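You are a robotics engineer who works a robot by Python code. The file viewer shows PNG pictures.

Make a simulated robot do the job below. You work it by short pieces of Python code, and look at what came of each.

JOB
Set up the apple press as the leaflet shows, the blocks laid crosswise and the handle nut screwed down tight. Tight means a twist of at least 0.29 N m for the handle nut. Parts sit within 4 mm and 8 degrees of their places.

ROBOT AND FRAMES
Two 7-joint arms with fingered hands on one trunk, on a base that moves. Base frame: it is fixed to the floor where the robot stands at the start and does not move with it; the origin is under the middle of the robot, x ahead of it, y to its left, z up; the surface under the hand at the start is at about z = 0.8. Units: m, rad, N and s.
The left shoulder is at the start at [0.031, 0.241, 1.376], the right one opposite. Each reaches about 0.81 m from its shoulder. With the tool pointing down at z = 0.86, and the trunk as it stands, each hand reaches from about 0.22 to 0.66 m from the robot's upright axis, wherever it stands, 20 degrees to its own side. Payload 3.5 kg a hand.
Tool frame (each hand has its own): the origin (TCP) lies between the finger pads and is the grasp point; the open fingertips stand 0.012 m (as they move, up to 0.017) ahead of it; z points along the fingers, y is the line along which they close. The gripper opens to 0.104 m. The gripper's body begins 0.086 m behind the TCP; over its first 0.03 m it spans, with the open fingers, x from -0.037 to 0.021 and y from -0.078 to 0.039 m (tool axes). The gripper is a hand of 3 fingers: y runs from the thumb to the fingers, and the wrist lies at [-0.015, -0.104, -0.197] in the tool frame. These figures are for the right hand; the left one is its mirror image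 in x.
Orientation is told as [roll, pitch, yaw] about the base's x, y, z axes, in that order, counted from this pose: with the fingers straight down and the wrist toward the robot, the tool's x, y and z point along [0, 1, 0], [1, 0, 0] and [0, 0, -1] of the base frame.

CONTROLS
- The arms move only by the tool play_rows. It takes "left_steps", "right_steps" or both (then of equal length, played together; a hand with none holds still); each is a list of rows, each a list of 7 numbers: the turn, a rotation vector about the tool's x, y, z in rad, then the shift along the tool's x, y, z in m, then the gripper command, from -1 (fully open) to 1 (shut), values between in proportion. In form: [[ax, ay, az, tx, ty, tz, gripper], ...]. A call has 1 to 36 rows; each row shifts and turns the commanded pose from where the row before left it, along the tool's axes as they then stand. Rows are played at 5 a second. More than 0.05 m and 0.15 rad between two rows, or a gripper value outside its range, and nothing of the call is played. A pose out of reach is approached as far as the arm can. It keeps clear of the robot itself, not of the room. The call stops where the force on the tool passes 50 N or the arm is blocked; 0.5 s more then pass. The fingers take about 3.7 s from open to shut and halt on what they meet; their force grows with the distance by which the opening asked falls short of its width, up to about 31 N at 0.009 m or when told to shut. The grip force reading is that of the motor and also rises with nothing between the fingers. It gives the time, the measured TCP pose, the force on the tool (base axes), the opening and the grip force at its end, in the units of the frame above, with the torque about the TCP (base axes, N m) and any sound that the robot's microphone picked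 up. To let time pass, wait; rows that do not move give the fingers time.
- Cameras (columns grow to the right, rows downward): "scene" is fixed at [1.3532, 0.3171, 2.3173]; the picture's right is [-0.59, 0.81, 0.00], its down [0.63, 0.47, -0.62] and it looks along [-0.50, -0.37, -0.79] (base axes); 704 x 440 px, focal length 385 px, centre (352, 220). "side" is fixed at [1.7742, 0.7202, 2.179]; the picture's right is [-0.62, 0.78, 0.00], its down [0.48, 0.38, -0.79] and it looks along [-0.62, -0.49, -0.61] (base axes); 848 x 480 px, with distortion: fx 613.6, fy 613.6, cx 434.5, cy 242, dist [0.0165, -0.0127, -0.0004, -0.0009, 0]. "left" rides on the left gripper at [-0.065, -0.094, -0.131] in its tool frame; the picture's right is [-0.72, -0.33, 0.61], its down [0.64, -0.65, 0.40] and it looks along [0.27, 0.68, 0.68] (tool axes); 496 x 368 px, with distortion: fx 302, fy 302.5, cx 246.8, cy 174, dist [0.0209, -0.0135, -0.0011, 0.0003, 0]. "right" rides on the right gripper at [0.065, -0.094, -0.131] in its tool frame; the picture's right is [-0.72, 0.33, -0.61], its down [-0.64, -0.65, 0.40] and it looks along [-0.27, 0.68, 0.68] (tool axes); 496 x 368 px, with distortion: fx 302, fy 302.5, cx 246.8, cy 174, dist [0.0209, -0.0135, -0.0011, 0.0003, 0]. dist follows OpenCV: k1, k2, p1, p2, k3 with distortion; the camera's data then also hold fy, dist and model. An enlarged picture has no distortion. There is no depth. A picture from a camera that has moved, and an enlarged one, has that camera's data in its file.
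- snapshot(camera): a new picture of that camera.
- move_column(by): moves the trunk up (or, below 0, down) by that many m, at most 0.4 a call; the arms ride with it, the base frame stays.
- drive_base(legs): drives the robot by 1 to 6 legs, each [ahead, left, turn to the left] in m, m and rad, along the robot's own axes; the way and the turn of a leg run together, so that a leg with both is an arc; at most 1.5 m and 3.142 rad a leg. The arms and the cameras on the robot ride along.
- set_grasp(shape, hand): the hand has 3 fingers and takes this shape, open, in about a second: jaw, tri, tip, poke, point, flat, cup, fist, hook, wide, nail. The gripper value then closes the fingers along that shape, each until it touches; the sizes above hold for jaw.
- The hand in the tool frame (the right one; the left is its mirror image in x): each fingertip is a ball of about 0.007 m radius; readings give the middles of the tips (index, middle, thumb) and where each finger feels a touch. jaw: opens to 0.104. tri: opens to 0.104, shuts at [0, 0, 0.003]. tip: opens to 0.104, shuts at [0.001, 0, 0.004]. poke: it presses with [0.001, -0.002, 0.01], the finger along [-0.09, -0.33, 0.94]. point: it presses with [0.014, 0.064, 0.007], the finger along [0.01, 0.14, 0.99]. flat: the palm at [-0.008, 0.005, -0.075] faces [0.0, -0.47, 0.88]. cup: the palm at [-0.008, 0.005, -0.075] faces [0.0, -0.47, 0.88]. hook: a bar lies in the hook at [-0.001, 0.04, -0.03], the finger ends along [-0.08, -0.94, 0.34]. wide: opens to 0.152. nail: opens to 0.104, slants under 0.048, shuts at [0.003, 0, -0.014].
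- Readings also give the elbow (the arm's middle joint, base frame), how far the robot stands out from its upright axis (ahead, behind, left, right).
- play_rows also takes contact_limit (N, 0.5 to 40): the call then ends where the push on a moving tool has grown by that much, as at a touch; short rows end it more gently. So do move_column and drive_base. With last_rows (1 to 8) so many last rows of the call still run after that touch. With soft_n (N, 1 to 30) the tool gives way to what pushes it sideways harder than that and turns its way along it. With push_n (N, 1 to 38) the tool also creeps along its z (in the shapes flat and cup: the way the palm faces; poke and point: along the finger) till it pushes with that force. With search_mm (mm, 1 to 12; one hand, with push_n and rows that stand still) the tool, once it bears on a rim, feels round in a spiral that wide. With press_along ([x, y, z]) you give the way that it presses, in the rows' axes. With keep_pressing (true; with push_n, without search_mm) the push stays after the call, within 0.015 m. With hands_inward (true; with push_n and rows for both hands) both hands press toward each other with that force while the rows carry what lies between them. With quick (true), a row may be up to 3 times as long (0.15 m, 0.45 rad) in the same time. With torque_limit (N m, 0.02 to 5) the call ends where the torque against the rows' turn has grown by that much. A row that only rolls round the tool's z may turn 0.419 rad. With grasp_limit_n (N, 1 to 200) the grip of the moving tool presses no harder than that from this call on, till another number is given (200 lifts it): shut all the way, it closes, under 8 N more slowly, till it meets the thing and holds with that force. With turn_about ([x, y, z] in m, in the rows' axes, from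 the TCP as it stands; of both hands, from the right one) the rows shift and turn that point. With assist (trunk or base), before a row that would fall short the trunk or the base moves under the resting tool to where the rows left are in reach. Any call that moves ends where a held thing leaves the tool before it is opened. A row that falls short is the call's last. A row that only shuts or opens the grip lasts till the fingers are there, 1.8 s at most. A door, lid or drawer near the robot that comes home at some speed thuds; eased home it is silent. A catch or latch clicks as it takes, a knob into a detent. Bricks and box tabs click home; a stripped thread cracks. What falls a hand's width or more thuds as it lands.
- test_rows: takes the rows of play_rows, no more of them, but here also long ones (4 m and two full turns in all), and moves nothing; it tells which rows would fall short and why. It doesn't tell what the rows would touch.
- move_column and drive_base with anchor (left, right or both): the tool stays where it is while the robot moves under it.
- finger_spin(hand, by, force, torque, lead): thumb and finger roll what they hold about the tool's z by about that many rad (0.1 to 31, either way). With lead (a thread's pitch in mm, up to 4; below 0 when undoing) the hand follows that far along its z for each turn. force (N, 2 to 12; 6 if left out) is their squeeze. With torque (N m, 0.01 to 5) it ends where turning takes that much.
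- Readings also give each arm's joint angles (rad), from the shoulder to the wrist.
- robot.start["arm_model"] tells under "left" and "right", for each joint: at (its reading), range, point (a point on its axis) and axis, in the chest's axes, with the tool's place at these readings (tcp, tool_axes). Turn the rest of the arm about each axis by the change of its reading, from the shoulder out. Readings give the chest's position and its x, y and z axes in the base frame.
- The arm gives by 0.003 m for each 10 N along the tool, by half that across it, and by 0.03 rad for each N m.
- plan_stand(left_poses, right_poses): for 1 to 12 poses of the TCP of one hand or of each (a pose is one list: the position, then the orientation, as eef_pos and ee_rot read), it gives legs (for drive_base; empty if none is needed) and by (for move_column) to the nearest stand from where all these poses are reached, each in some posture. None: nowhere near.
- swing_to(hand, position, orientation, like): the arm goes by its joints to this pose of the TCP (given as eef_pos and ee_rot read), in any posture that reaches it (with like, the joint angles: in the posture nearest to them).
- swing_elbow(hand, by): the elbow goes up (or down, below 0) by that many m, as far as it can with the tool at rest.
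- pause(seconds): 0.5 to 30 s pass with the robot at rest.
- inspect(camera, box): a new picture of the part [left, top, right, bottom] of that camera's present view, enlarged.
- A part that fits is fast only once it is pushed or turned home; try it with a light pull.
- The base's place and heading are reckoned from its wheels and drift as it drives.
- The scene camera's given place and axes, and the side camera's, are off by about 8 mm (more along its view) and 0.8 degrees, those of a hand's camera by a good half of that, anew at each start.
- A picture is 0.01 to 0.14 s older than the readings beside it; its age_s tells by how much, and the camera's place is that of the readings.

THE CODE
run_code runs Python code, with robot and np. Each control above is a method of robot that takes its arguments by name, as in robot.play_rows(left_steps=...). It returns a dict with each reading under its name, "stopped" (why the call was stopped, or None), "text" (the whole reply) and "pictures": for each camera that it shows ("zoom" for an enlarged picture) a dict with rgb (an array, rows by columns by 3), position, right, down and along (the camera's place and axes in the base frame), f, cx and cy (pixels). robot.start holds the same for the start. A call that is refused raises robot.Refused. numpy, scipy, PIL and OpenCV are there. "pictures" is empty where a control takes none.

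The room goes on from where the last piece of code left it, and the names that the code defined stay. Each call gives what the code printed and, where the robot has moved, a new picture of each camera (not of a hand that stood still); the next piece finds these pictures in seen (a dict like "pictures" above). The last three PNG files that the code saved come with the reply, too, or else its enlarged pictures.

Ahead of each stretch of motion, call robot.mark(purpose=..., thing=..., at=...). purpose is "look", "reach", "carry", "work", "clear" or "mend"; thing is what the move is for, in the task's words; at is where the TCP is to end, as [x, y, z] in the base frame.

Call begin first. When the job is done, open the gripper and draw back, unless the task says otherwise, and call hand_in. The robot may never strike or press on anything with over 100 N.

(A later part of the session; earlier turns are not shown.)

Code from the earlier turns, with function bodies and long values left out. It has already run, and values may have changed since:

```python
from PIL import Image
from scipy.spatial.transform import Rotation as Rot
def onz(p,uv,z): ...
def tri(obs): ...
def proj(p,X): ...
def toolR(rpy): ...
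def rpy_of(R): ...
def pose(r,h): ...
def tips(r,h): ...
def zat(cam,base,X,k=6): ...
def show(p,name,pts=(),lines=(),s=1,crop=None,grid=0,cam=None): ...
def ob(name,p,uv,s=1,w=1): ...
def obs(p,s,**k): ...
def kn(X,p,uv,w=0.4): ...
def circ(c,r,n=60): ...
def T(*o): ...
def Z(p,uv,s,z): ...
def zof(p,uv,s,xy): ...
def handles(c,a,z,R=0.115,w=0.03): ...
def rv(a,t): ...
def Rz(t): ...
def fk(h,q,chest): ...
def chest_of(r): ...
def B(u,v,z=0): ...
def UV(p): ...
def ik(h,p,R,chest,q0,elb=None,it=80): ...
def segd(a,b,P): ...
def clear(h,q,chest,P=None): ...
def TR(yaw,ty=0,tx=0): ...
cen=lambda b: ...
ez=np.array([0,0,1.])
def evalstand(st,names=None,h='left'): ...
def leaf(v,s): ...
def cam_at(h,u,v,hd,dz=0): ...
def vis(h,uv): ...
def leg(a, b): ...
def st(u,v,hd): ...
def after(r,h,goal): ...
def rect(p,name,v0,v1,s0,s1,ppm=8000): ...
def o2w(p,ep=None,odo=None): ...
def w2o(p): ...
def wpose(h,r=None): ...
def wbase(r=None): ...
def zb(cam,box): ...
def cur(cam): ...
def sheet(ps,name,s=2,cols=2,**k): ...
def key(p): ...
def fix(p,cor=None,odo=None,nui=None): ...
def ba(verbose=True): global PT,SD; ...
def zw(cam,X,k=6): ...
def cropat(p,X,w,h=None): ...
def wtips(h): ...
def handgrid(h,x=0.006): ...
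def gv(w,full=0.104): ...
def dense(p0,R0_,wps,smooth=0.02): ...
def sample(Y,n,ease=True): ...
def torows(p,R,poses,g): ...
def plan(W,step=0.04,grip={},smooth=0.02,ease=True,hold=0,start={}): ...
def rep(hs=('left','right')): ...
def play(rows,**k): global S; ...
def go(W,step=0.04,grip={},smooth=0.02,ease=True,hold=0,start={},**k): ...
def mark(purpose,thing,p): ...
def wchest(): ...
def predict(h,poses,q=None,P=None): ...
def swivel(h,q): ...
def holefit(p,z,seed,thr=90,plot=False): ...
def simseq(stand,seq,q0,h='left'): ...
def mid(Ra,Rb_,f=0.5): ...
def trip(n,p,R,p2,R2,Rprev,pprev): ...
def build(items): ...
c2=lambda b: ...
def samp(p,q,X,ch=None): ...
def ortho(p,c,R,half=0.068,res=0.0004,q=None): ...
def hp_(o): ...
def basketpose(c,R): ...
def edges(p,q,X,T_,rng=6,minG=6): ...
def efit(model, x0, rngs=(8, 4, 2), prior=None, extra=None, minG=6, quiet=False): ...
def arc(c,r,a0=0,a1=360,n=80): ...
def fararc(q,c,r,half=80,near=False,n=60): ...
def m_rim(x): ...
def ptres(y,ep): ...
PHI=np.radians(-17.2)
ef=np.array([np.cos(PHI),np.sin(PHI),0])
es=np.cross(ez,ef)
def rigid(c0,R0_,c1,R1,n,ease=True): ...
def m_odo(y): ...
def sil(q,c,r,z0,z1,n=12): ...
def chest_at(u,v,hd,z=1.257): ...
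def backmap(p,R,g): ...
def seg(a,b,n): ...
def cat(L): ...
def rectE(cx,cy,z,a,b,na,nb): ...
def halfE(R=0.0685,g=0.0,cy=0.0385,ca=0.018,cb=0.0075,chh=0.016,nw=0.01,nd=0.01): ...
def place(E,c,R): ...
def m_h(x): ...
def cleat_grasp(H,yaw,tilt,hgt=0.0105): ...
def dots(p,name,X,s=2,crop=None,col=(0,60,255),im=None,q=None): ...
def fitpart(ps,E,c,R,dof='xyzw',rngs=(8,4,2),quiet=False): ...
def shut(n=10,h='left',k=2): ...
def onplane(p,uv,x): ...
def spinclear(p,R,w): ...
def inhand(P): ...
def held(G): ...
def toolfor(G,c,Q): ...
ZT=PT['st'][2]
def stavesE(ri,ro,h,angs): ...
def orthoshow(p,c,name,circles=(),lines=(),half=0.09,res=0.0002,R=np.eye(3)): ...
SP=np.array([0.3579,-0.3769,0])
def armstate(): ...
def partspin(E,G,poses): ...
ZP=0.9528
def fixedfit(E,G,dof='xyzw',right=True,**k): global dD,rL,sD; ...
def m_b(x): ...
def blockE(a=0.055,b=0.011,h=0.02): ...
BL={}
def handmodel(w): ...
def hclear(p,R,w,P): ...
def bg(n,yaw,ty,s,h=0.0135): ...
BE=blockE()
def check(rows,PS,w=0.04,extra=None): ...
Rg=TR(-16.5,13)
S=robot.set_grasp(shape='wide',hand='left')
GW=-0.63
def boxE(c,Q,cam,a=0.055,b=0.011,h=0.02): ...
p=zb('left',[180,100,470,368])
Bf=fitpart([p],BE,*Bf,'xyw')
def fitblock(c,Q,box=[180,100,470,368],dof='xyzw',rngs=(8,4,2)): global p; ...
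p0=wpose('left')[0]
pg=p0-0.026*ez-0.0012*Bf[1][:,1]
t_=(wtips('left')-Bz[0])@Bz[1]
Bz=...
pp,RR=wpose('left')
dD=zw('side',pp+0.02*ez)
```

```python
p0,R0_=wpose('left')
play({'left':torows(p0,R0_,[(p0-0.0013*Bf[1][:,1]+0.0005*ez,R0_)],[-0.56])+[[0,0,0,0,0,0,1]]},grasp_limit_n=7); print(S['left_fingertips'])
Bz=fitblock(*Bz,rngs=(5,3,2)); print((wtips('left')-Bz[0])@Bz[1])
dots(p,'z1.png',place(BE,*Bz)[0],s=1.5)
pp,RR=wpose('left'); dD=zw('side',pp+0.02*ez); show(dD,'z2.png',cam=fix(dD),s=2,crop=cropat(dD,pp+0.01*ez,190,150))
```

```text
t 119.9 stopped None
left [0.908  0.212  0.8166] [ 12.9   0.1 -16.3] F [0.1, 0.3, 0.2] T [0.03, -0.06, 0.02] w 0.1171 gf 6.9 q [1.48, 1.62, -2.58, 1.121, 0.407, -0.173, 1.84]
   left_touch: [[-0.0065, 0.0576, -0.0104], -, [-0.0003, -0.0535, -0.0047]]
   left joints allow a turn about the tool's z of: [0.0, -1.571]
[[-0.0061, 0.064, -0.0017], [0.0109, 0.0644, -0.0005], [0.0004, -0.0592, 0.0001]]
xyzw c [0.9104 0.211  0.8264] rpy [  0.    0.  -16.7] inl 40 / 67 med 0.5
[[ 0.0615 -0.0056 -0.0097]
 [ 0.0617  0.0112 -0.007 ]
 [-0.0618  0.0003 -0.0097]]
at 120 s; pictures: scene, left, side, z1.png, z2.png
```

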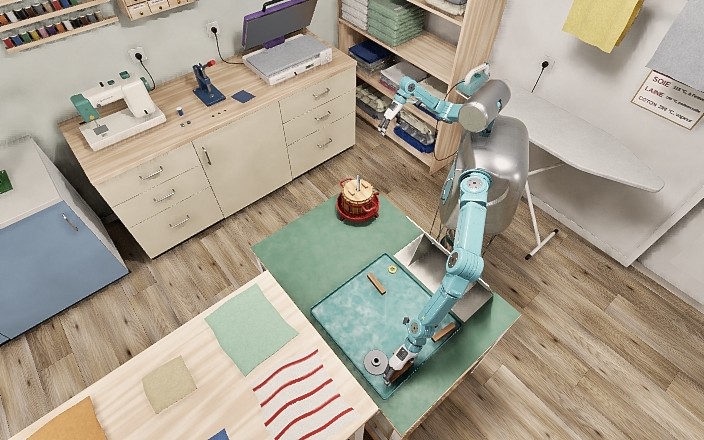

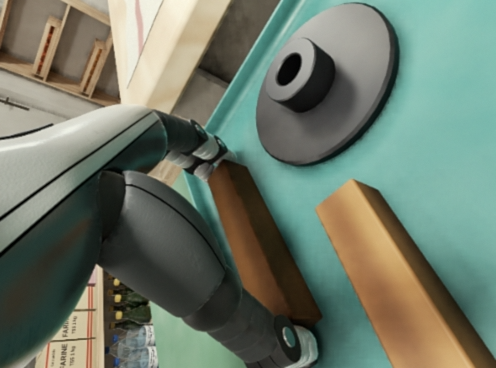

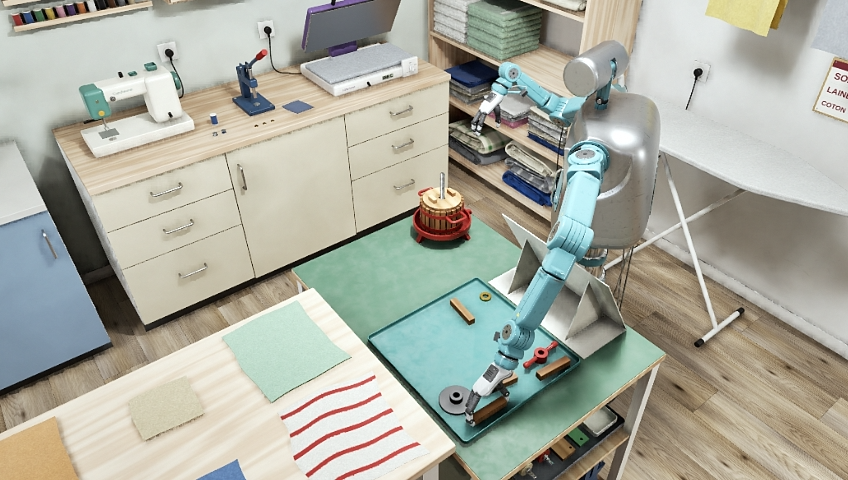

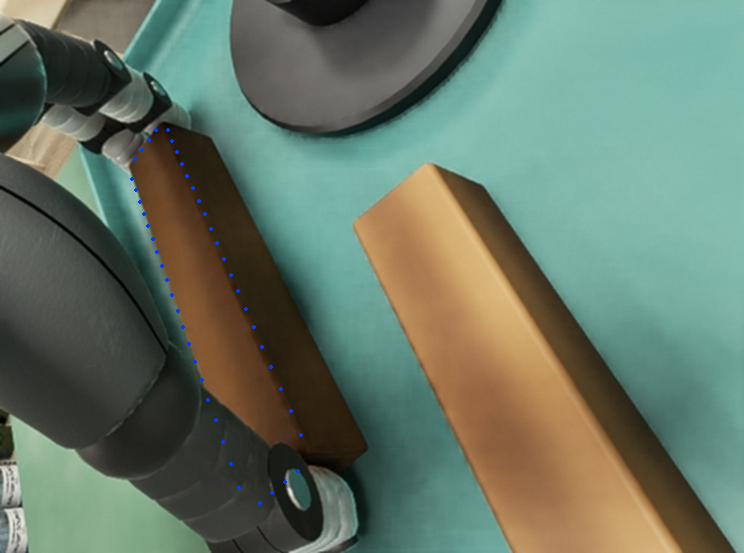

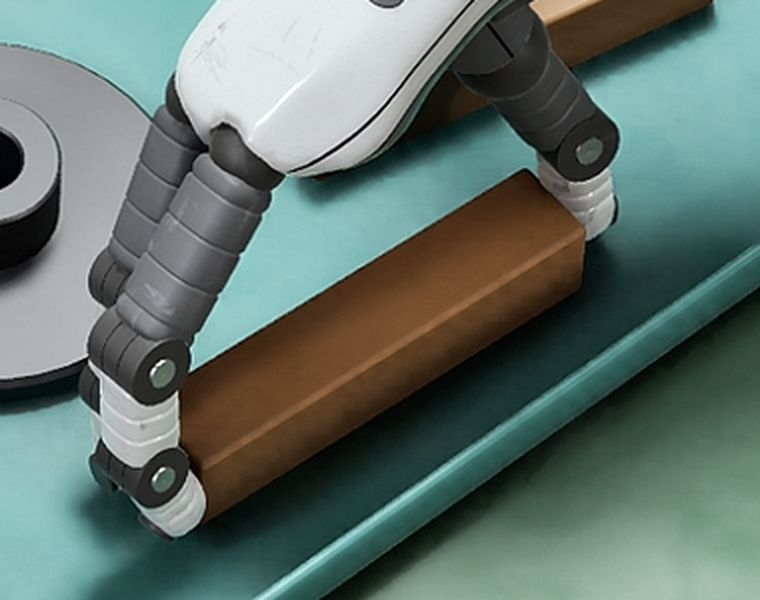

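```python
shut(9,k=3); Bz=fitblock(*Bz,rngs=(5,3,2)); print((wtips('left')-Bz[0])@Bz[1]); G=inhand(Bz)
if S['left_grip_width']>0.10:
    mark('carry','block',SP-0.031*es+0.965*ez)
    go({'left':[(wpose('left')[0]+0.03*ez,None)]},step=0.01)
    Bz=fitblock(*held(G),dof='xyzrpw',rngs=(8,4,2)); print((wtips('left')-Bz[0])@Bz[1])
dots(p,'z1.png',place(BE,*Bz)[0],s=1.5)
pp,RR=wpose('left'); dD=zw('side',pp+0.02*ez); dots(dD,'z2.png',place(BE,*Bz)[0],s=2,crop=cropat(dD,pp+0.01*ez,190,150))
```

```text
t 120.6 stopped None
left [0.9096 0.2135 0.8177] [ 12.9   0.1 -16.9] F [0.2, 0.2, 3.0] T [-0.02, -0.02, -0.04] w 0.1126 gf 9.1 q [1.482, 1.625, -2.578, 1.121, 0.38, -0.168, 1.854]
   left_mean force: [-0.08, 0.18, 1.33]
   left_touch: [[-0.0066, 0.0571, -0.0096], [0.0121, 0.0569, 0.0012], [0.0005, -0.0526, -0.0067]]
   right_mean force: [-0.18, -0.05, 0.09]
   left joints allow a turn about the tool's z of: [0.0, -1.571]
[[-0.0059, 0.0634, 0.0002], [0.0116, 0.0628, 0.0012], [-0.0009, -0.0591, 0.0003]]
xyzw c [0.9112 0.2116 0.8257] rpy [  0.     0.   -16.92] inl 36 / 67 med 0.5
[[ 0.0614 -0.0044 -0.0096]
 [ 0.0608  0.0129 -0.0066]
 [-0.0611  0.0004 -0.0084]]
t 122.2 stopped None
left [0.9082 0.2121 0.8464] [ 12.9   0.1 -16.9] F [-0.4, 0.4, -0.5] T [0.01, -0.03, 0.0] w 0.1114 gf 8.9 q [1.161, 1.71, -2.154, 1.21, 0.66, -0.216, 1.491]
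   left_touch: [[-0.0076, 0.057, -0.0095], [0.0111, 0.0569, 0.0023], [-0.0003, -0.0532, -0.0073]]
   left joints allow a turn about the tool's z of: [0.873, -1.745]
xyzrpw c [0.9114 0.2125 0.8526] rpy [ -0.64   0.13 -16.86] inl 36 / 67 med 0.0
[[ 0.0609 -0.0068 -0.0071]
 [ 0.0597  0.0102 -0.0054]
 [-0.062  -0.002  -0.0068]]
at 122 s; pictures: scene, left, side, z1.png, z2.png
```

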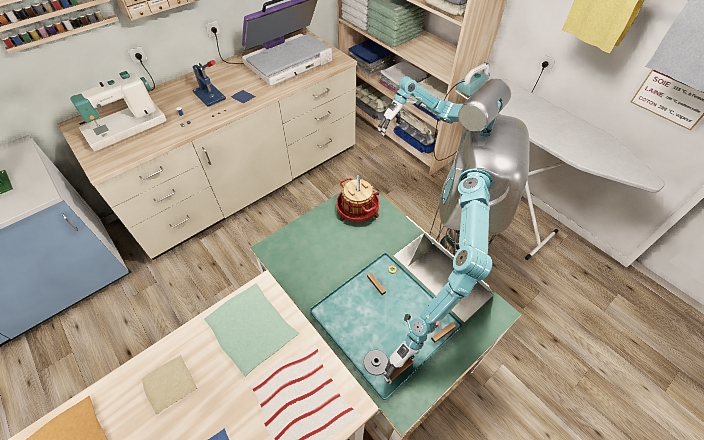

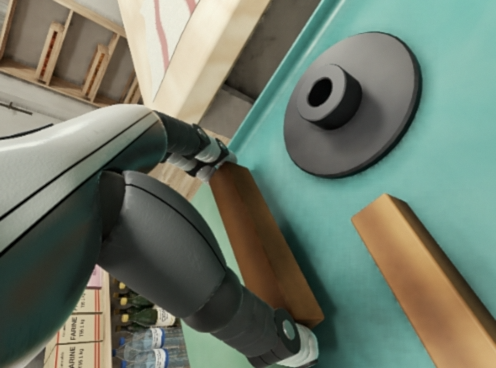

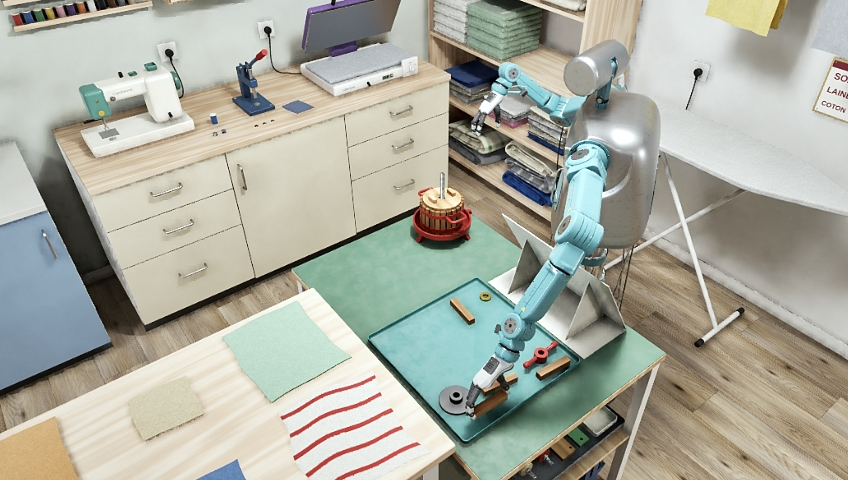

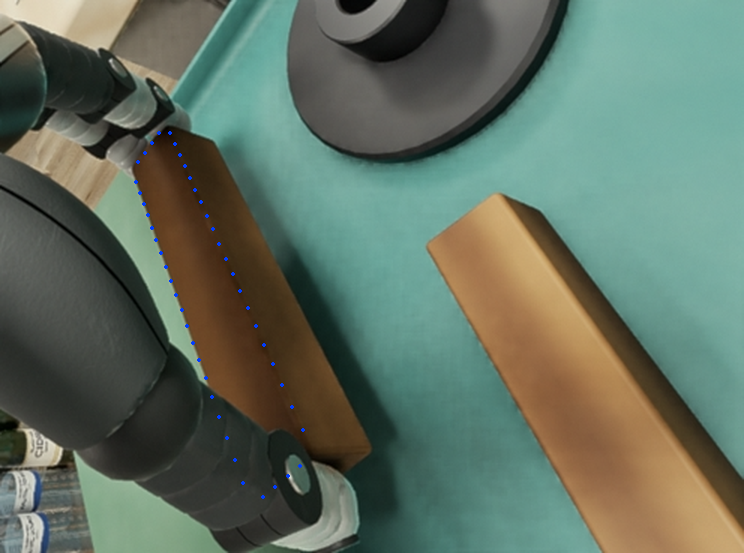

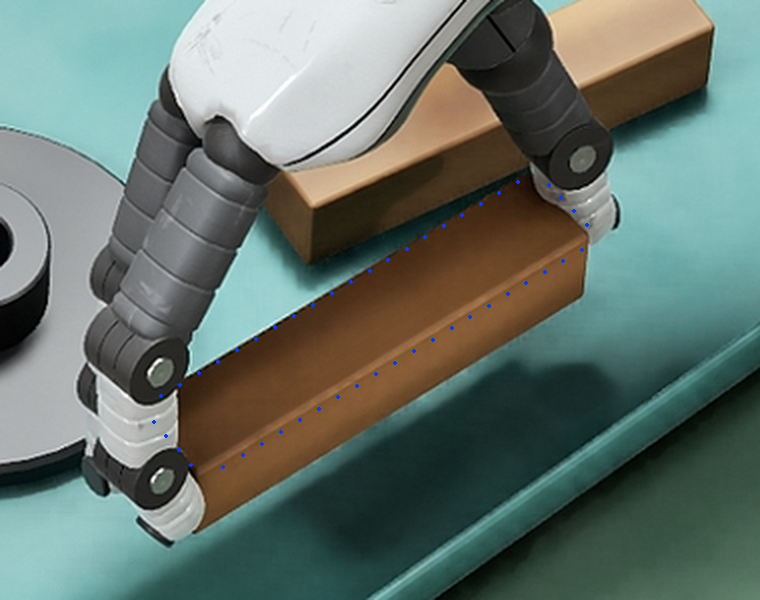

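```python
G=inhand(Bz); QB1=Rz(PHI); ZB1=ZP+0.020
pt,Rt=toolfor(G,SP-0.036*es+(ZB1+0.022)*ez,QB1); p0,R0_=wpose('left')
Wb=[(p0+[-0.02,-0.03,0.07],None),(B(0.70,-0.06,1.06),Rt),(B(0.50,-0.22,1.095),Rt),(np.array([*pt[:2],1.095])-0.003*es,Rt),(pt+0.05*ez-0.003*es,Rt),(pt,Rt)]
rows,PS=plan({'left':Wb},step=0.034,smooth=0.008)
ok=check(rows,PS,w=0.11,extra=[(pt-0.022*ez+0.005*es,Rt)])
SPP=np.array([SP+z*ez for z in np.linspace(0.94,ZT,60)])
BEall=cat(rectE(0,0,0,0.055,0.011,20,4)+rectE(0,0,-0.02,0.055,0.011,20,4))
def partspin(E,G,poses): return min(np.linalg.norm(place(E,a+b@G[0],b@G[1])[0][:,None]-SPP,axis=2).min() for a,b in poses)-0.008
ps_=partspin(BEall,G,[(y[:3],Rot.from_quat(y[3:]).as_matrix()) for y in dense(p0,R0_,PS['left'],0)[0]]); print(ok,ps_)
if ok and ps_>0.008:
    play(rows); armstate()
```

```text
34 rows q [ 1.56 -0.17 -1.82  0.82  1.12 -1.75  1.84] sw 103.3 err 0.0 clear [0.123 0.148 0.19  0.17  0.193] lim [1.14 0.22 0.49 0.5  1.62 0.02 1.08] dq 0.2 spin 0.0127 every row is in reach
True 0.01713772482087959
t 129.2 stopped None
left [ 0.345  -0.4131  0.9896] [ 13.4  -0.3 -17.3] F [0.7, 0.0, -0.3] T [-0.01, 0.0, 0.01] w 0.1122 gf 9.0 q [1.571, -0.171, -1.721, 0.792, 1.038, -1.812, 1.784]
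   left_touch: [[-0.007, 0.0574, -0.0089], [0.0113, 0.0559, 0.0021], [0.0006, -0.0531, -0.0084]]
   left joints allow a turn about the tool's z of: [2.443, -0.175]
swivel 98.0 clear [0.133 0.152 0.319 0.42  0.313] chest [0.0982, 0.0763, 1.2593]
at 129 s; pictures: scene, left, side
```

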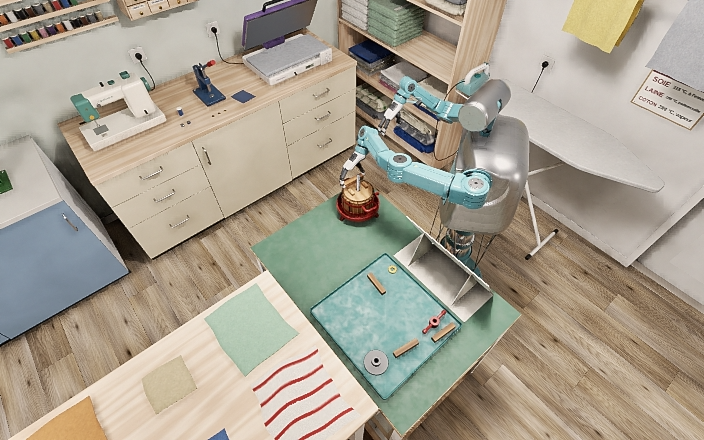

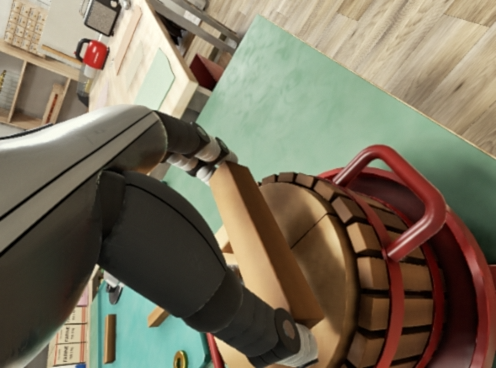

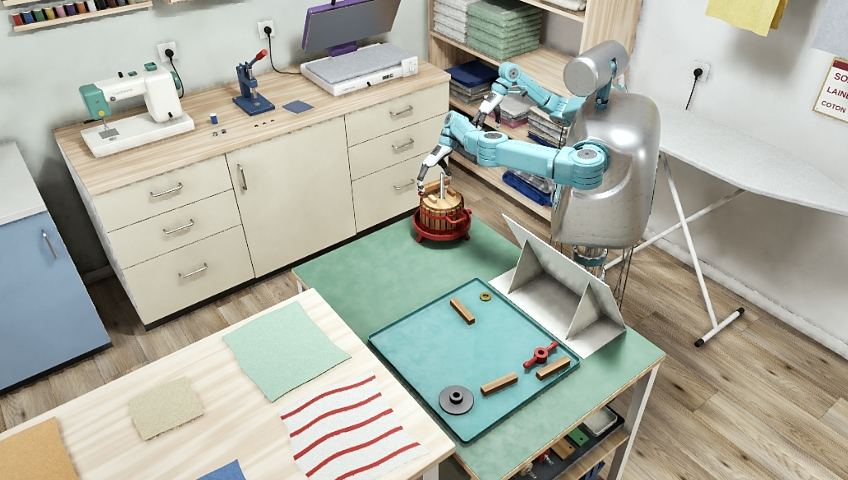

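```python
def fitbox(c,Q,cams=('scene','side','left'),rngs=(6,3,2),dof='xyzrpw',zs=0.001):
    global PP
    PP=[zw(k,c) if k in('scene','side') else zb(k,[180,100,470,368] if k=='left' else [120,0,270,90]) for k in cams]; QQ=[fix(p) for p in PP]
    EE=[boxE(c,Q,q['position']) for q in QQ]; idx=['xyzrpw'.index(k) for k in dof]; n=len(idx)
    def pz(x): y=np.zeros(6); y[idx]=x[:n]; return c+y[:3],Rot.from_rotvec(y[3:]*10).as_matrix()@Q
    def model(x):
        c2,Q2=pz(x); return [(p,q,*place(E,c2+(x[n:] if p['cam']=='left' else 0),Q2)) for p,q,E in zip(PP,QQ,EE)]
    x=efit(model,np.zeros(n+3),rngs,extra=lambda y:np.repeat(y[n:]/np.array([0.01,0.01,0.005]),12),quiet=True); c2,Q2=pz(x)
    print('block ef,es,z',((c2-SP)@np.stack([ef,es,ez],1)).round(4),'rpy',Rot.from_matrix(Q2).as_euler('xyz',degrees=True).round(1),'left offset',x[n:])
    ims=[]
    for p,q,X,_ in model(x):
        ims.append(dots(p,'z1.png',X,s=3 if p['cam']=='scene' else 2.4,crop=cropat(p,SP+0.975*ez,*((100,80) if p['cam']=='scene' else (125,100)))) if p['cam'] in('scene','side') else dots(p,'z1.png',X,s=1.3))
    W=Image.new('RGB',(sum(i.width for i in ims),max(i.height for i in ims)));x0=0
    for i in ims: W.paste(i,(x0,0)); x0+=i.width
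    W.save('z1.png'); return c2,Q2
Bh=fitbox(*held(G))
```

```text
block ef,es,z [ 0.0031 -0.0374  0.9981] rpy [ -0.4  -0.5 -17.3] left offset [-0.0006  0.0006 -0.0004]
at 129 s; pictures: z1.png
```

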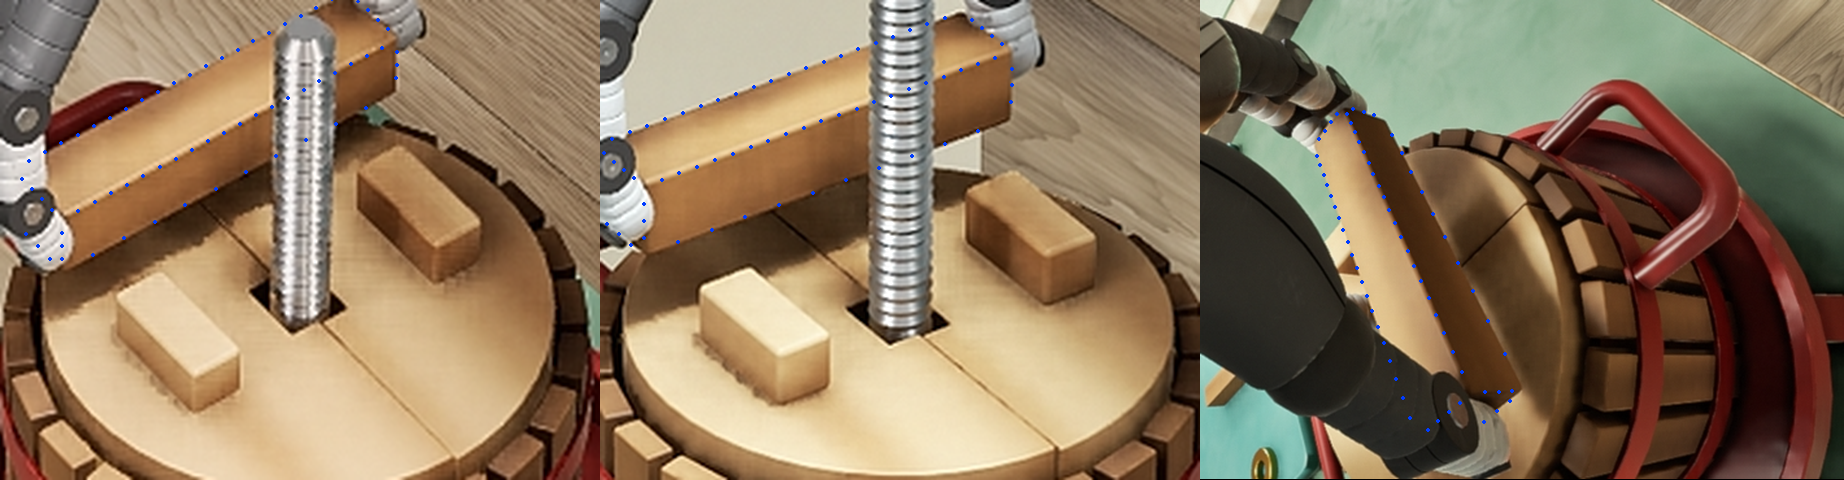

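```python
def setblock(Bh,tg,Q,tol=0.0035,cams=('scene','side','left')):
    global G
    G=inhand(Bh); pt,Rt=toolfor(G,tg+0.006*ez,Q)
    go({'left':[(pt,Rt)]},step=0.007,hold=1)
    Bh=fitbox(*held(G),cams=cams,rngs=(4,2,2)); G=inhand(Bh); d=tg-Bh[0]
    if np.linalg.norm(d[:2])<tol:
        p0=wpose('left')[0]; dxy=np.array([d[0],d[1],0])
        go({'left':[(p0+dxy-0.002*ez,None),(p0+d-0.004*ez,None)]},step=0.002,smooth=0,ease=False,contact_limit=2)
        Bh=fitbox(*held(G),cams=cams,rngs=(4,2,2))
    return Bh
Bh=setblock(Bh,SP-0.0312*es+ZB1*ez,QB1)
```

```text
t 130.6 stopped None
left [ 0.3446 -0.4057  0.9709] [ 13.8   0.2 -17.1] F [-0.6, -1.0, 0.1] T [0.0, -0.01, -0.01] w 0.1122 gf 8.8 q [1.536, -0.155, -1.724, 0.827, 1.028, -1.805, 1.817]
   left_touch: [[-0.0071, 0.0572, -0.0096], [0.0114, 0.057, 0.0021], [0.0007, -0.0537, -0.0077]]
   left joints allow a turn about the tool's z of: [2.443, -0.175]
block ef,es,z [-0.0006 -0.031   0.9787] rpy [ -0.5   0.  -17.5] left offset [ 0.001  -0.0004 -0.0004]
t 131.9 stopped stopped in row 4 (left hand): the force on the tool changed by as much as was asked; the commanded pose now lies on the row's line, as far along as the tool got
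left [ 0.3452 -0.4066  0.9666] [ 13.7   0.  -17.2] F [0.7, 0.0, -0.5] T [-0.02, 0.0, 0.0] w 0.1117 gf 8.7 q [1.529, -0.159, -1.726, 0.815, 1.021, -1.798, 1.813]
   left_touch: [[-0.0077, 0.057, -0.0099], [0.0106, 0.0571, 0.0023], [-0.0001, -0.0526, -0.0084]]
   left joints allow a turn about the tool's z of: [2.443, -0.175]
   stopped in row 4 (left hand): the force on the tool changed by as much as was asked; the commanded pose now lies on the row's line, as far along as the tool got
block ef,es,z [-0.0007 -0.0311  0.9751] rpy [ -0.7  -0.  -17.7] left offset [-0.0007  0.0009  0.0004]
at 132 s; pictures: scene, left, side, z1.png
```

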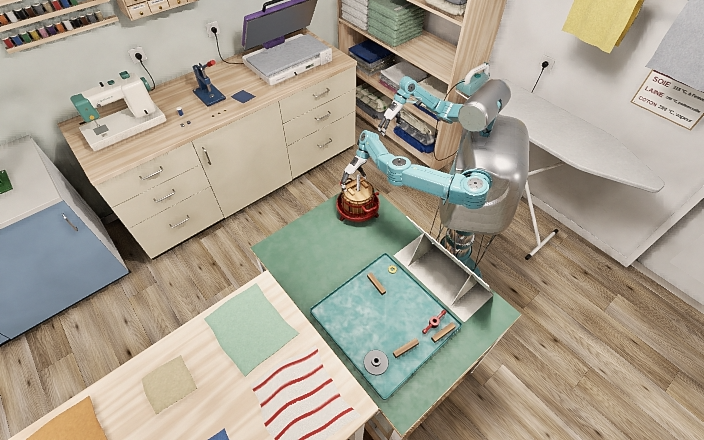

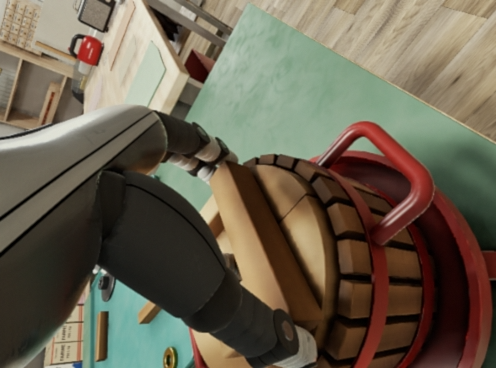

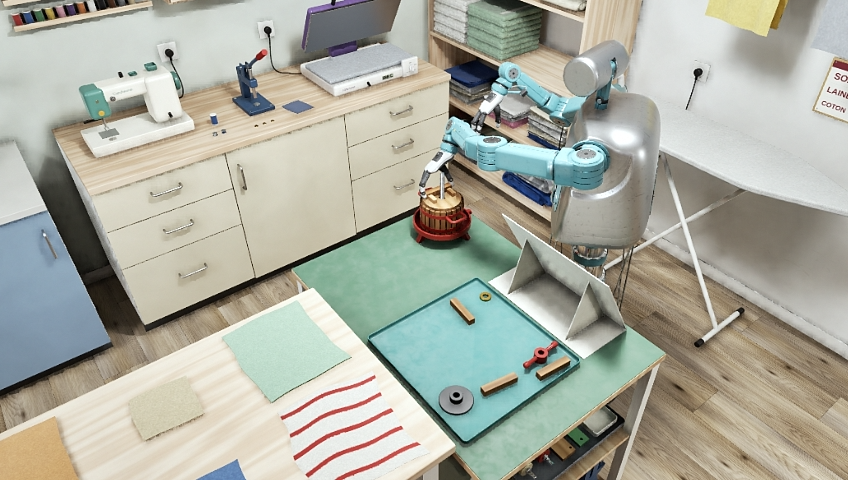

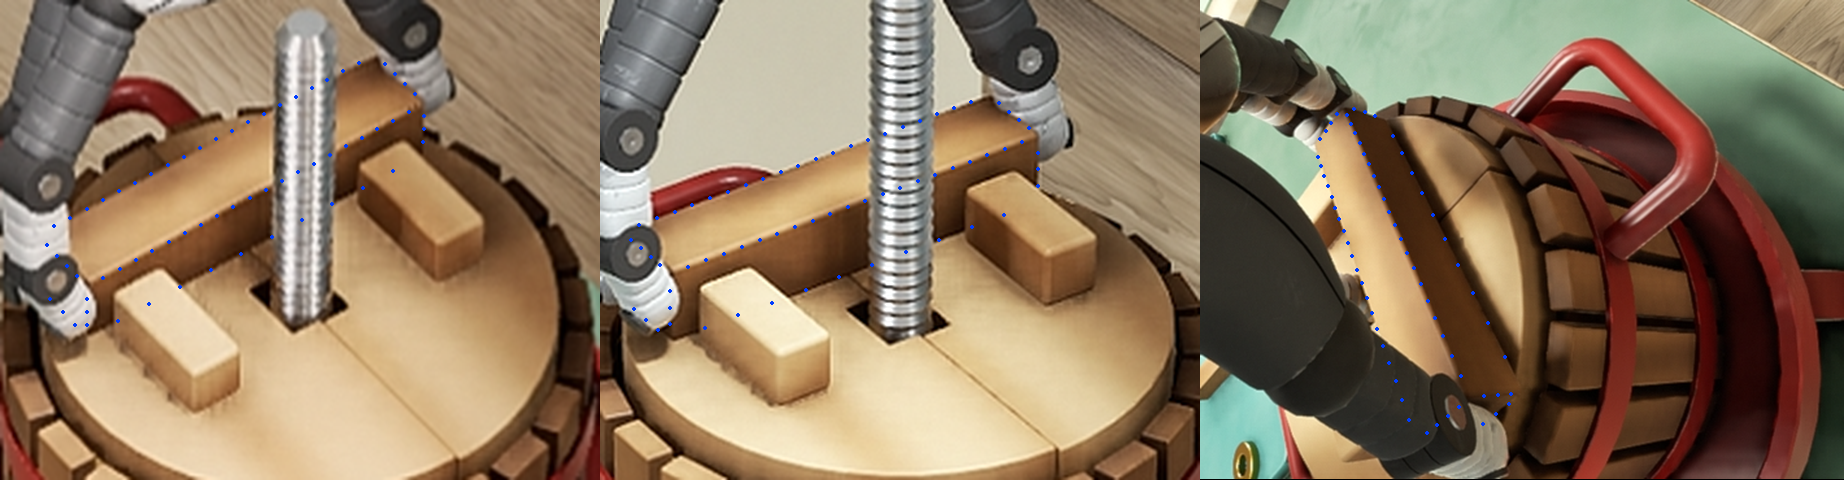

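```python
go({'left':[(wpose('left')[0]-0.004*ez,None)]},step=0.0014,ease=False,contact_limit=3)
Bh=fitbox(*held(G),rngs=(4,2,2))
mark('clear','block',wpose('left')[0]+0.12*ez)
play({'left':[[0,0,0,0,0,0,-0.66]]}); print(S['left_fingertips'])
BA=fitbox(*Bh,rngs=(4,2,2))
```

```text
t 133.2 stopped stopped in row 3 (left hand): the force on the tool changed by as much as was asked; the commanded pose now lies on the row's line, as far along as the tool got
left [ 0.3456 -0.4062  0.9662] [ 13.8   0.3 -17. ] F [0.6, 0.3, 0.9] T [0.02, 0.04, 0.04] w 0.1128 gf 9.1 q [1.527, -0.159, -1.721, 0.81, 1.023, -1.799, 1.81]
   left_touch: [[-0.0058, 0.0576, -0.0102], [0.011, 0.057, 0.0016], [-0.0002, -0.0527, -0.008]]
   left joints allow a turn about the tool's z of: [2.443, -0.175]
   stopped in row 3 (left hand): the force on the tool changed by as much as was asked; the commanded pose now lies on the row's line, as far along as the tool got
block ef,es,z [-0.0005 -0.0306  0.975 ] rpy [ -1.   0. -17.] left offset [-0.0006 -0.0001 -0.0004]
t 134.6 stopped None
left [ 0.3437 -0.4057  0.9667] [ 13.8   0.3 -17. ] F [-0.6, -0.2, 1.5] T [0.02, 0.01, -0.01] w 0.1257 gf 0.0 q [1.527, -0.159, -1.723, 0.808, 1.023, -1.799, 1.81]
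   left_mean force: [0.04, 0.22, 0.18]
   right_mean force: [-0.12, -0.17, 0.01]
   left joints allow a turn about the tool's z of: [2.443, -0.175]
[[-0.0061, 0.0691, -0.0042], [0.0112, 0.0699, -0.0026], [0.0003, -0.069, -0.0037]]
block ef,es,z [-0.0008 -0.0307  0.9752] rpy [ -1.1  -0.  -16.8] left offset [ 0.0006 -0.0001 -0.0007]
at 135 s; pictures: scene, left, side, z1.png
```

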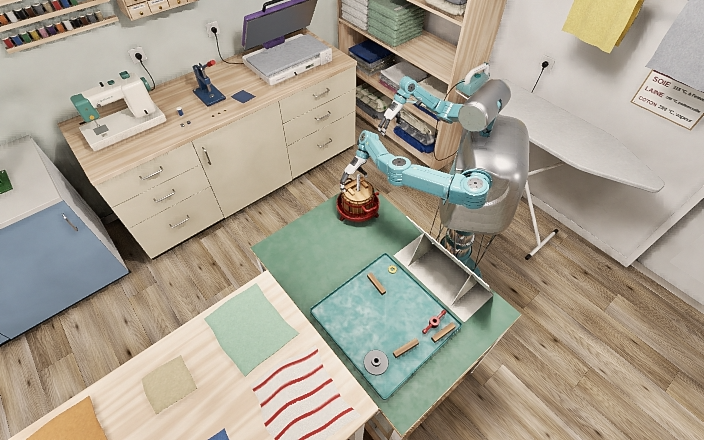

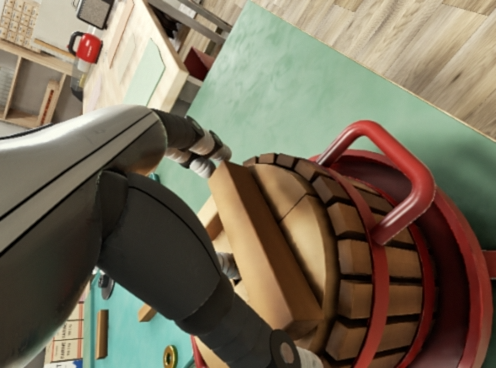

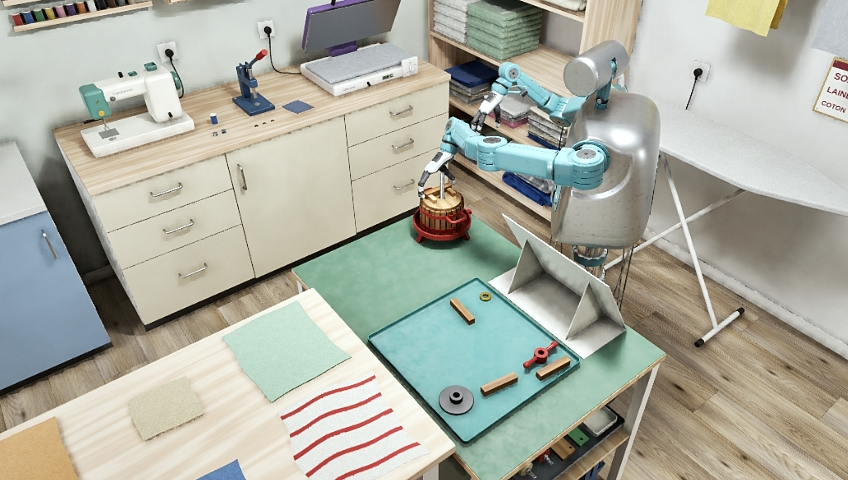

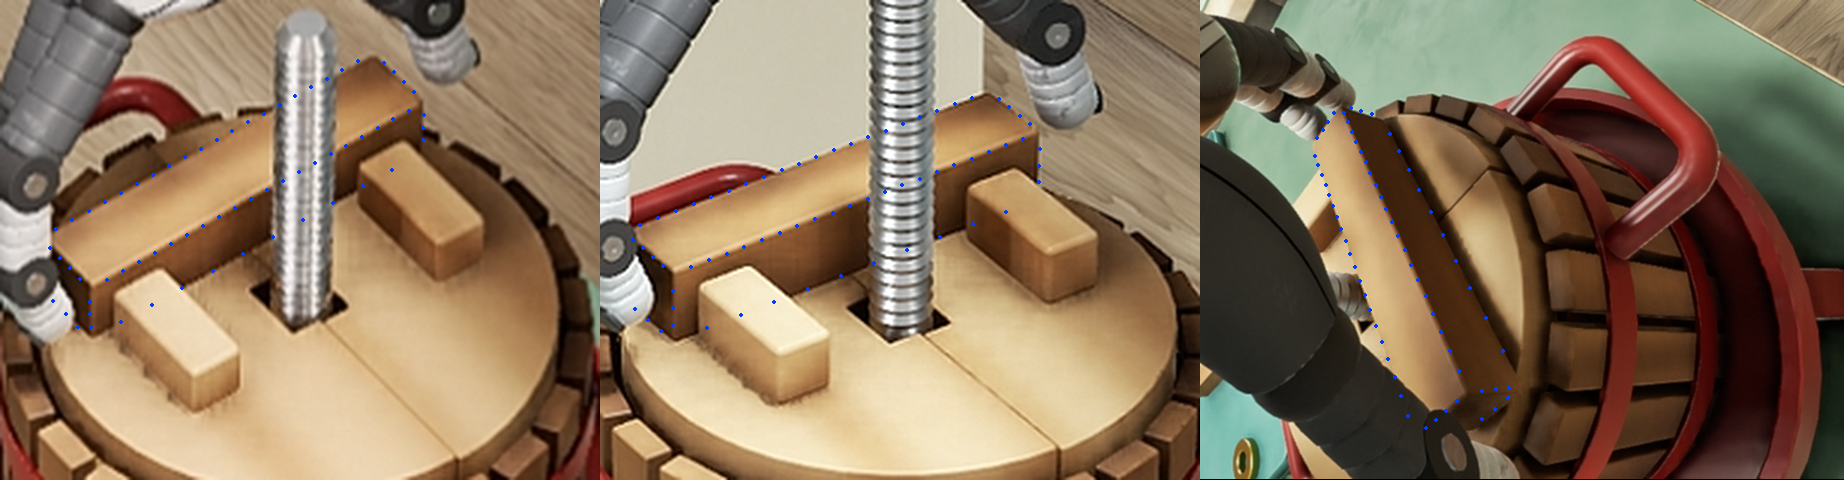

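```python
boxE.__defaults__=(0.055,0.011,0.022); ZB1=0.975; ZB2=ZB1+0.022
BEall=cat(rectE(0,0,0,0.055,0.011,20,4)+rectE(0,0,-0.022,0.055,0.011,20,4))
WT=np.array([0.0022,0.001,0.0005])   # middle of the three tips when shut on a block
def bgrasp(Bp,R): return Bp[0]-0.0095*ez-R@WT
p0,R0_=wpose('left'); Rg=TR(-23.4,-6); pg=bgrasp(BL['b2'],Rg)
Wb=[(p0+0.05*ez-0.004*es,None),(np.array([*p0[:2],1.09])-0.004*es,None),(B(0.50,-0.22,1.09),TR(-18,8)),(B(0.69,-0.06,1.04),Rg),(pg+[-0.01,-0.03,0.10],Rg),(pg+0.025*ez,Rg)]
rows,PS=plan({'left':Wb},step=0.04,smooth=0.01,grip={'left':-0.63})
if check(rows,PS,w=0.125,extra=[(pg,Rg)]):
    mark('reach','block',pg); play(rows); armstate()
    Bz=fitblock(*BL['b2']); print((wtips('left')-Bz[0])@Bz[1]); dots(p,'z1.png',place(BE,*Bz)[0],s=1.5)
```

```text
29 rows q [ 1.72  1.99 -2.55  1.41  1.01 -0.01  0.92] sw 129.1 err 0.0005 clear [0.111 0.076 0.159 0.142 0.188] lim [1.19 0.24 0.02 0.35 1.69 0.02 1.02] dq 0.28 spin 0.0132 every row is in reach
t 140.6 stopped None
left [0.8183 0.1846 0.8416] [ -6.2   0.  -23.4] F [-0.1, 0.4, -0.2] T [-0.01, 0.0, 0.01] w 0.1241 gf 0.1 q [1.545, 2.004, -2.384, 1.473, 1.138, -0.019, 0.829]
   left joints allow a turn about the tool's z of: [0.0, -1.92]
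swivel 130.6 clear [0.132 0.089 0.162 0.173 0.232] chest [0.0971, 0.0774, 1.2598]
xyzw c [0.8235 0.186  0.8231] rpy [  0.     0.   -23.38] inl 56 / 67 med 0.25
[[ 0.0644 -0.009   0.0223]
 [ 0.0642  0.0078  0.0193]
 [-0.0733 -0.0026  0.0222]]
at 141 s; pictures: scene, left, side, z1.png
```

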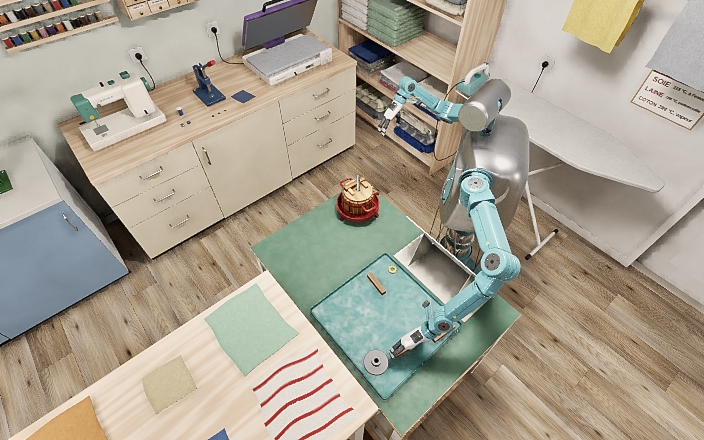

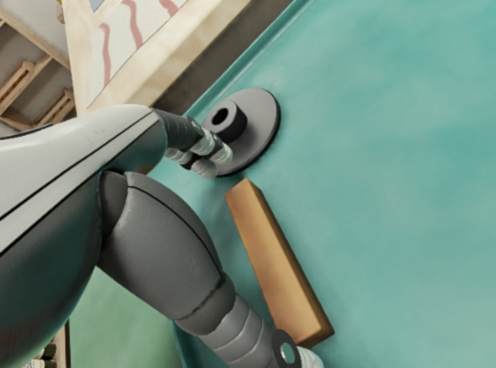

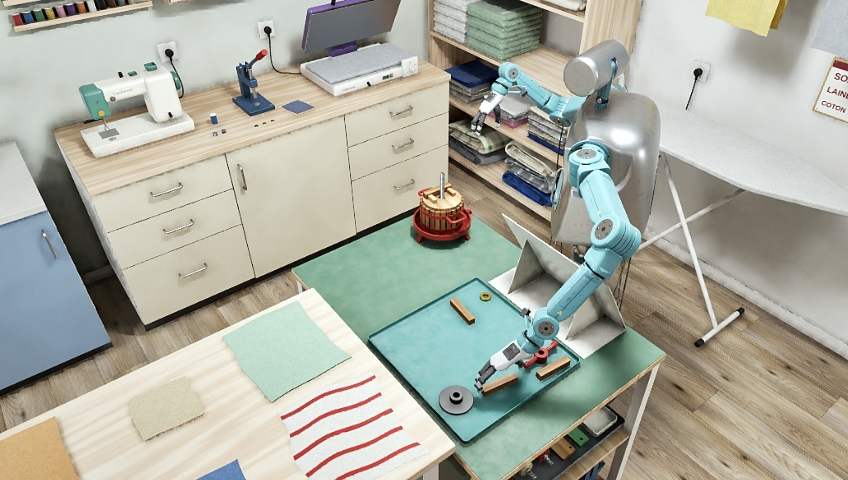

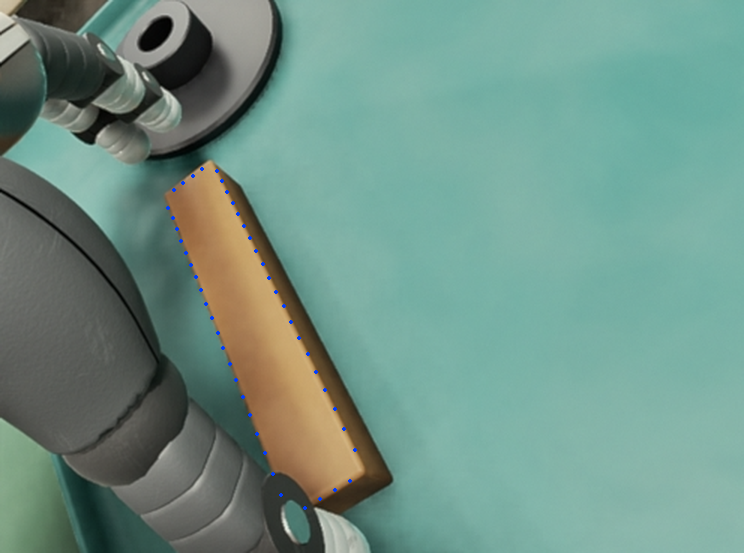

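```python
def takeblock(n,Rg,go_down=True):
    global Bz,G
    if go_down:
        Bz=fitblock(*BL[n],dof='xyw'); pg=bgrasp(Bz,Rg)+0.0005*ez
        go({'left':[(pg+0.014*ez,Rg),(pg,Rg)]},step=0.01,smooth=0.004,hold=1)
    Bz=fitblock(np.array([*Bz[0][:2],0.8252]),BL[n][1],dof='xy',rngs=(8,4,2)); t_=(wtips('left')-Bz[0])@Bz[1]; print(t_)
    ok=abs(t_[:2,1].mean())<0.0021 and t_[:,2].max()<-0.001
    if ok:
        shut(9,k=2); Bz=fitblock(*Bz,dof='xyw',rngs=(8,4,2)); print((wtips('left')-Bz[0])@Bz[1]); G=inhand(Bz)
    dots(p,'z1.png',place(BE,*Bz)[0],s=1.3); return ok and S['left_grip_width']>0.1
print(takeblock('b2',Rg))
```

```text
xyw c [0.8227 0.1857 0.8249] rpy [  0.     0.   -23.34] inl 58 / 67 med 0.5
t 142.1 stopped None
left [0.8215 0.183  0.8169] [ -5.6  -0.1 -23.4] F [0.0, -0.6, -1.1] T [0.03, -0.04, 0.01] w 0.1241 gf 0.1 q [1.744, 1.997, -2.552, 1.398, 1.103, -0.028, 0.812]
   left joints allow a turn about the tool's z of: [1.047, -1.745]
xy c [0.8212 0.1855 0.8252] rpy [  0.     0.   -23.44] inl 45 / 67 med 0.5
[[ 0.07   -0.0079 -0.0045]
 [ 0.0698  0.009  -0.0072]
 [-0.0677 -0.0016 -0.0048]]
t 143.8 stopped None
left [0.8209 0.1835 0.8174] [ -5.7   0.1 -23.3] F [1.1, -0.3, 5.5] T [0.08, 0.2, -0.05] w 0.1054 gf 8.8 q [1.716, 1.986, -2.539, 1.401, 1.115, -0.024, 0.82]
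   left_mean force: [0.03, 0.06, 1.61]
   left_touch: [[-0.0062, 0.0537, -0.0082], [0.0104, 0.0538, 0.0047], [0.0005, -0.0559, -0.008]]
   right_mean force: [0.11, 0.08, 0.19]
   left joints allow a turn about the tool's z of: [1.047, -1.745]
[[-0.0061, 0.0606, 0.0022], [0.0111, 0.0592, 0.0041], [0.0005, -0.0648, 0.0]]
xyw c [0.8233 0.1855 0.8252] rpy [  0.     0.   -23.37] inl 48 / 67 med 0.25
[[ 0.0591 -0.009  -0.0095]
 [ 0.0577  0.0079 -0.0131]
 [-0.0663 -0.0024 -0.0077]]
True
at 144 s; pictures: scene, left, side, z1.png
```

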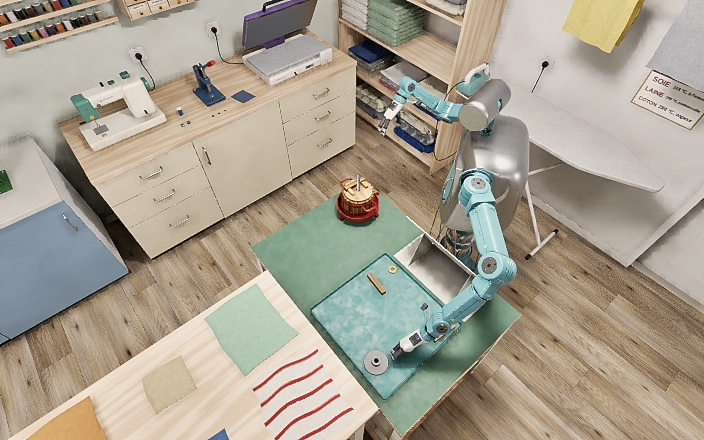

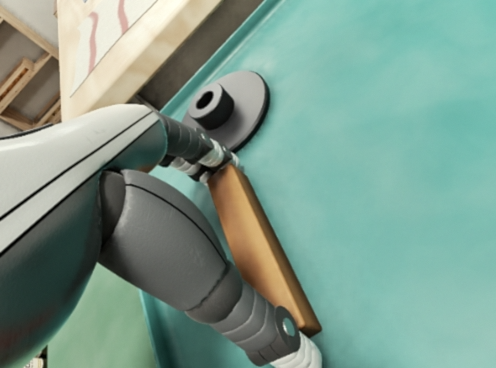

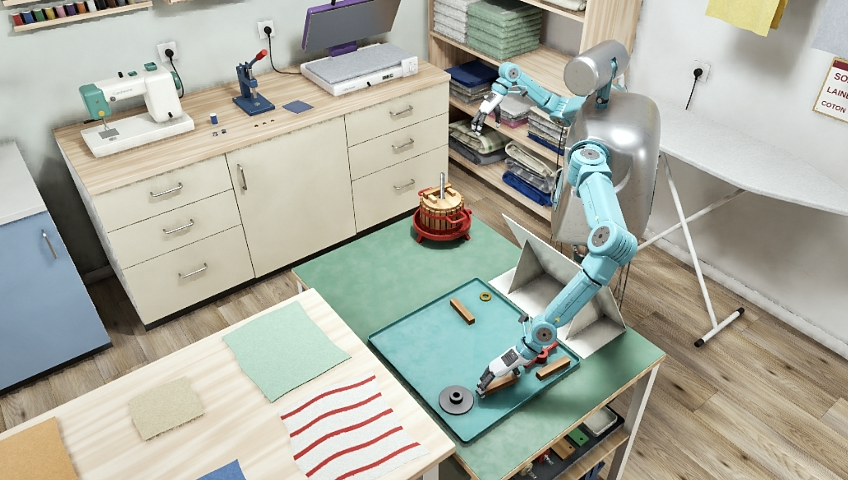

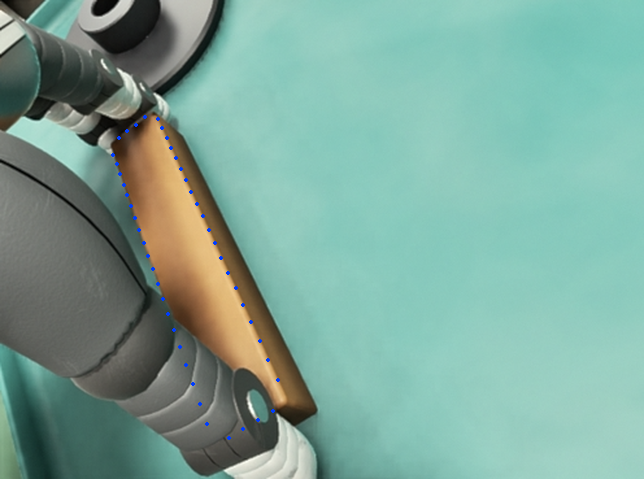

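```python
pt,Rt=toolfor(G,SP+0.036*es+(ZB1+0.022)*ez,QB1); p0,R0_=wpose('left')
Wb=[(p0+0.04*ez,None),(p0+[-0.01,-0.05,0.10],None),(B(0.69,-0.07,1.02),Rt),(pt+0.05*es+0.03*ef+0.025*ez,Rt),(pt,Rt)]
rows,PS=plan({'left':Wb},step=0.034,smooth=0.012)
ok=check(rows,PS,w=0.11,extra=[(pt-0.022*ez-0.005*es,Rt)]); print(partspin(BEall,G,PS['left']))
if ok:
    mark('carry','block',SP+0.031*es+0.967*ez); play(rows); armstate()
    Bl=fitblock(*held(G),dof='xyzrpw'); Bh=fitbox(*Bl)
```

```text
28 rows q [ 1.61  0.27 -1.83  1.67  0.98 -1.71  2.4 ] sw 101.6 err 0.0 clear [0.122 0.084 0.14  0.142 0.157] lim [1.17 0.44 0.11 0.39 1.71 0.24 0.6 ] dq 0.2 spin 0.0098 every row is in reach
0.017136822794369618
t 145.0 stopped stopped in row 4 (left hand): the held thing left the tool; the commanded pose is now the measured one
left [0.8144 0.1471 0.9005] [ -5.6   0.  -23.2] F [0.0, -0.3, -0.2] T [0.02, -0.01, -0.03] w 0.083 gf 0.0 q [1.47, 2.114, -2.08, 1.695, 1.08, -0.29, 0.846]
   left joints allow a turn about the tool's z of: [0.0, -2.967]
   stopped in row 4 (left hand): the held thing left the tool; the commanded pose is now the measured one
swivel 117.2 clear [0.15  0.109 0.165 0.171 0.251] chest [0.0972, 0.0774, 1.2598]
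xyzrpw c [0.8182 0.1498 0.9059] rpy [  6.69  -9.12 -25.46] inl 20 / 67 med 1.0
block ef,es,z [0.2837 0.6391 0.9051] rpy [  3.4 -11.9 -26.6] left offset [-0.0025  0.0009 -0.0003]
at 147 s; pictures: scene, left, side, z1.png
```

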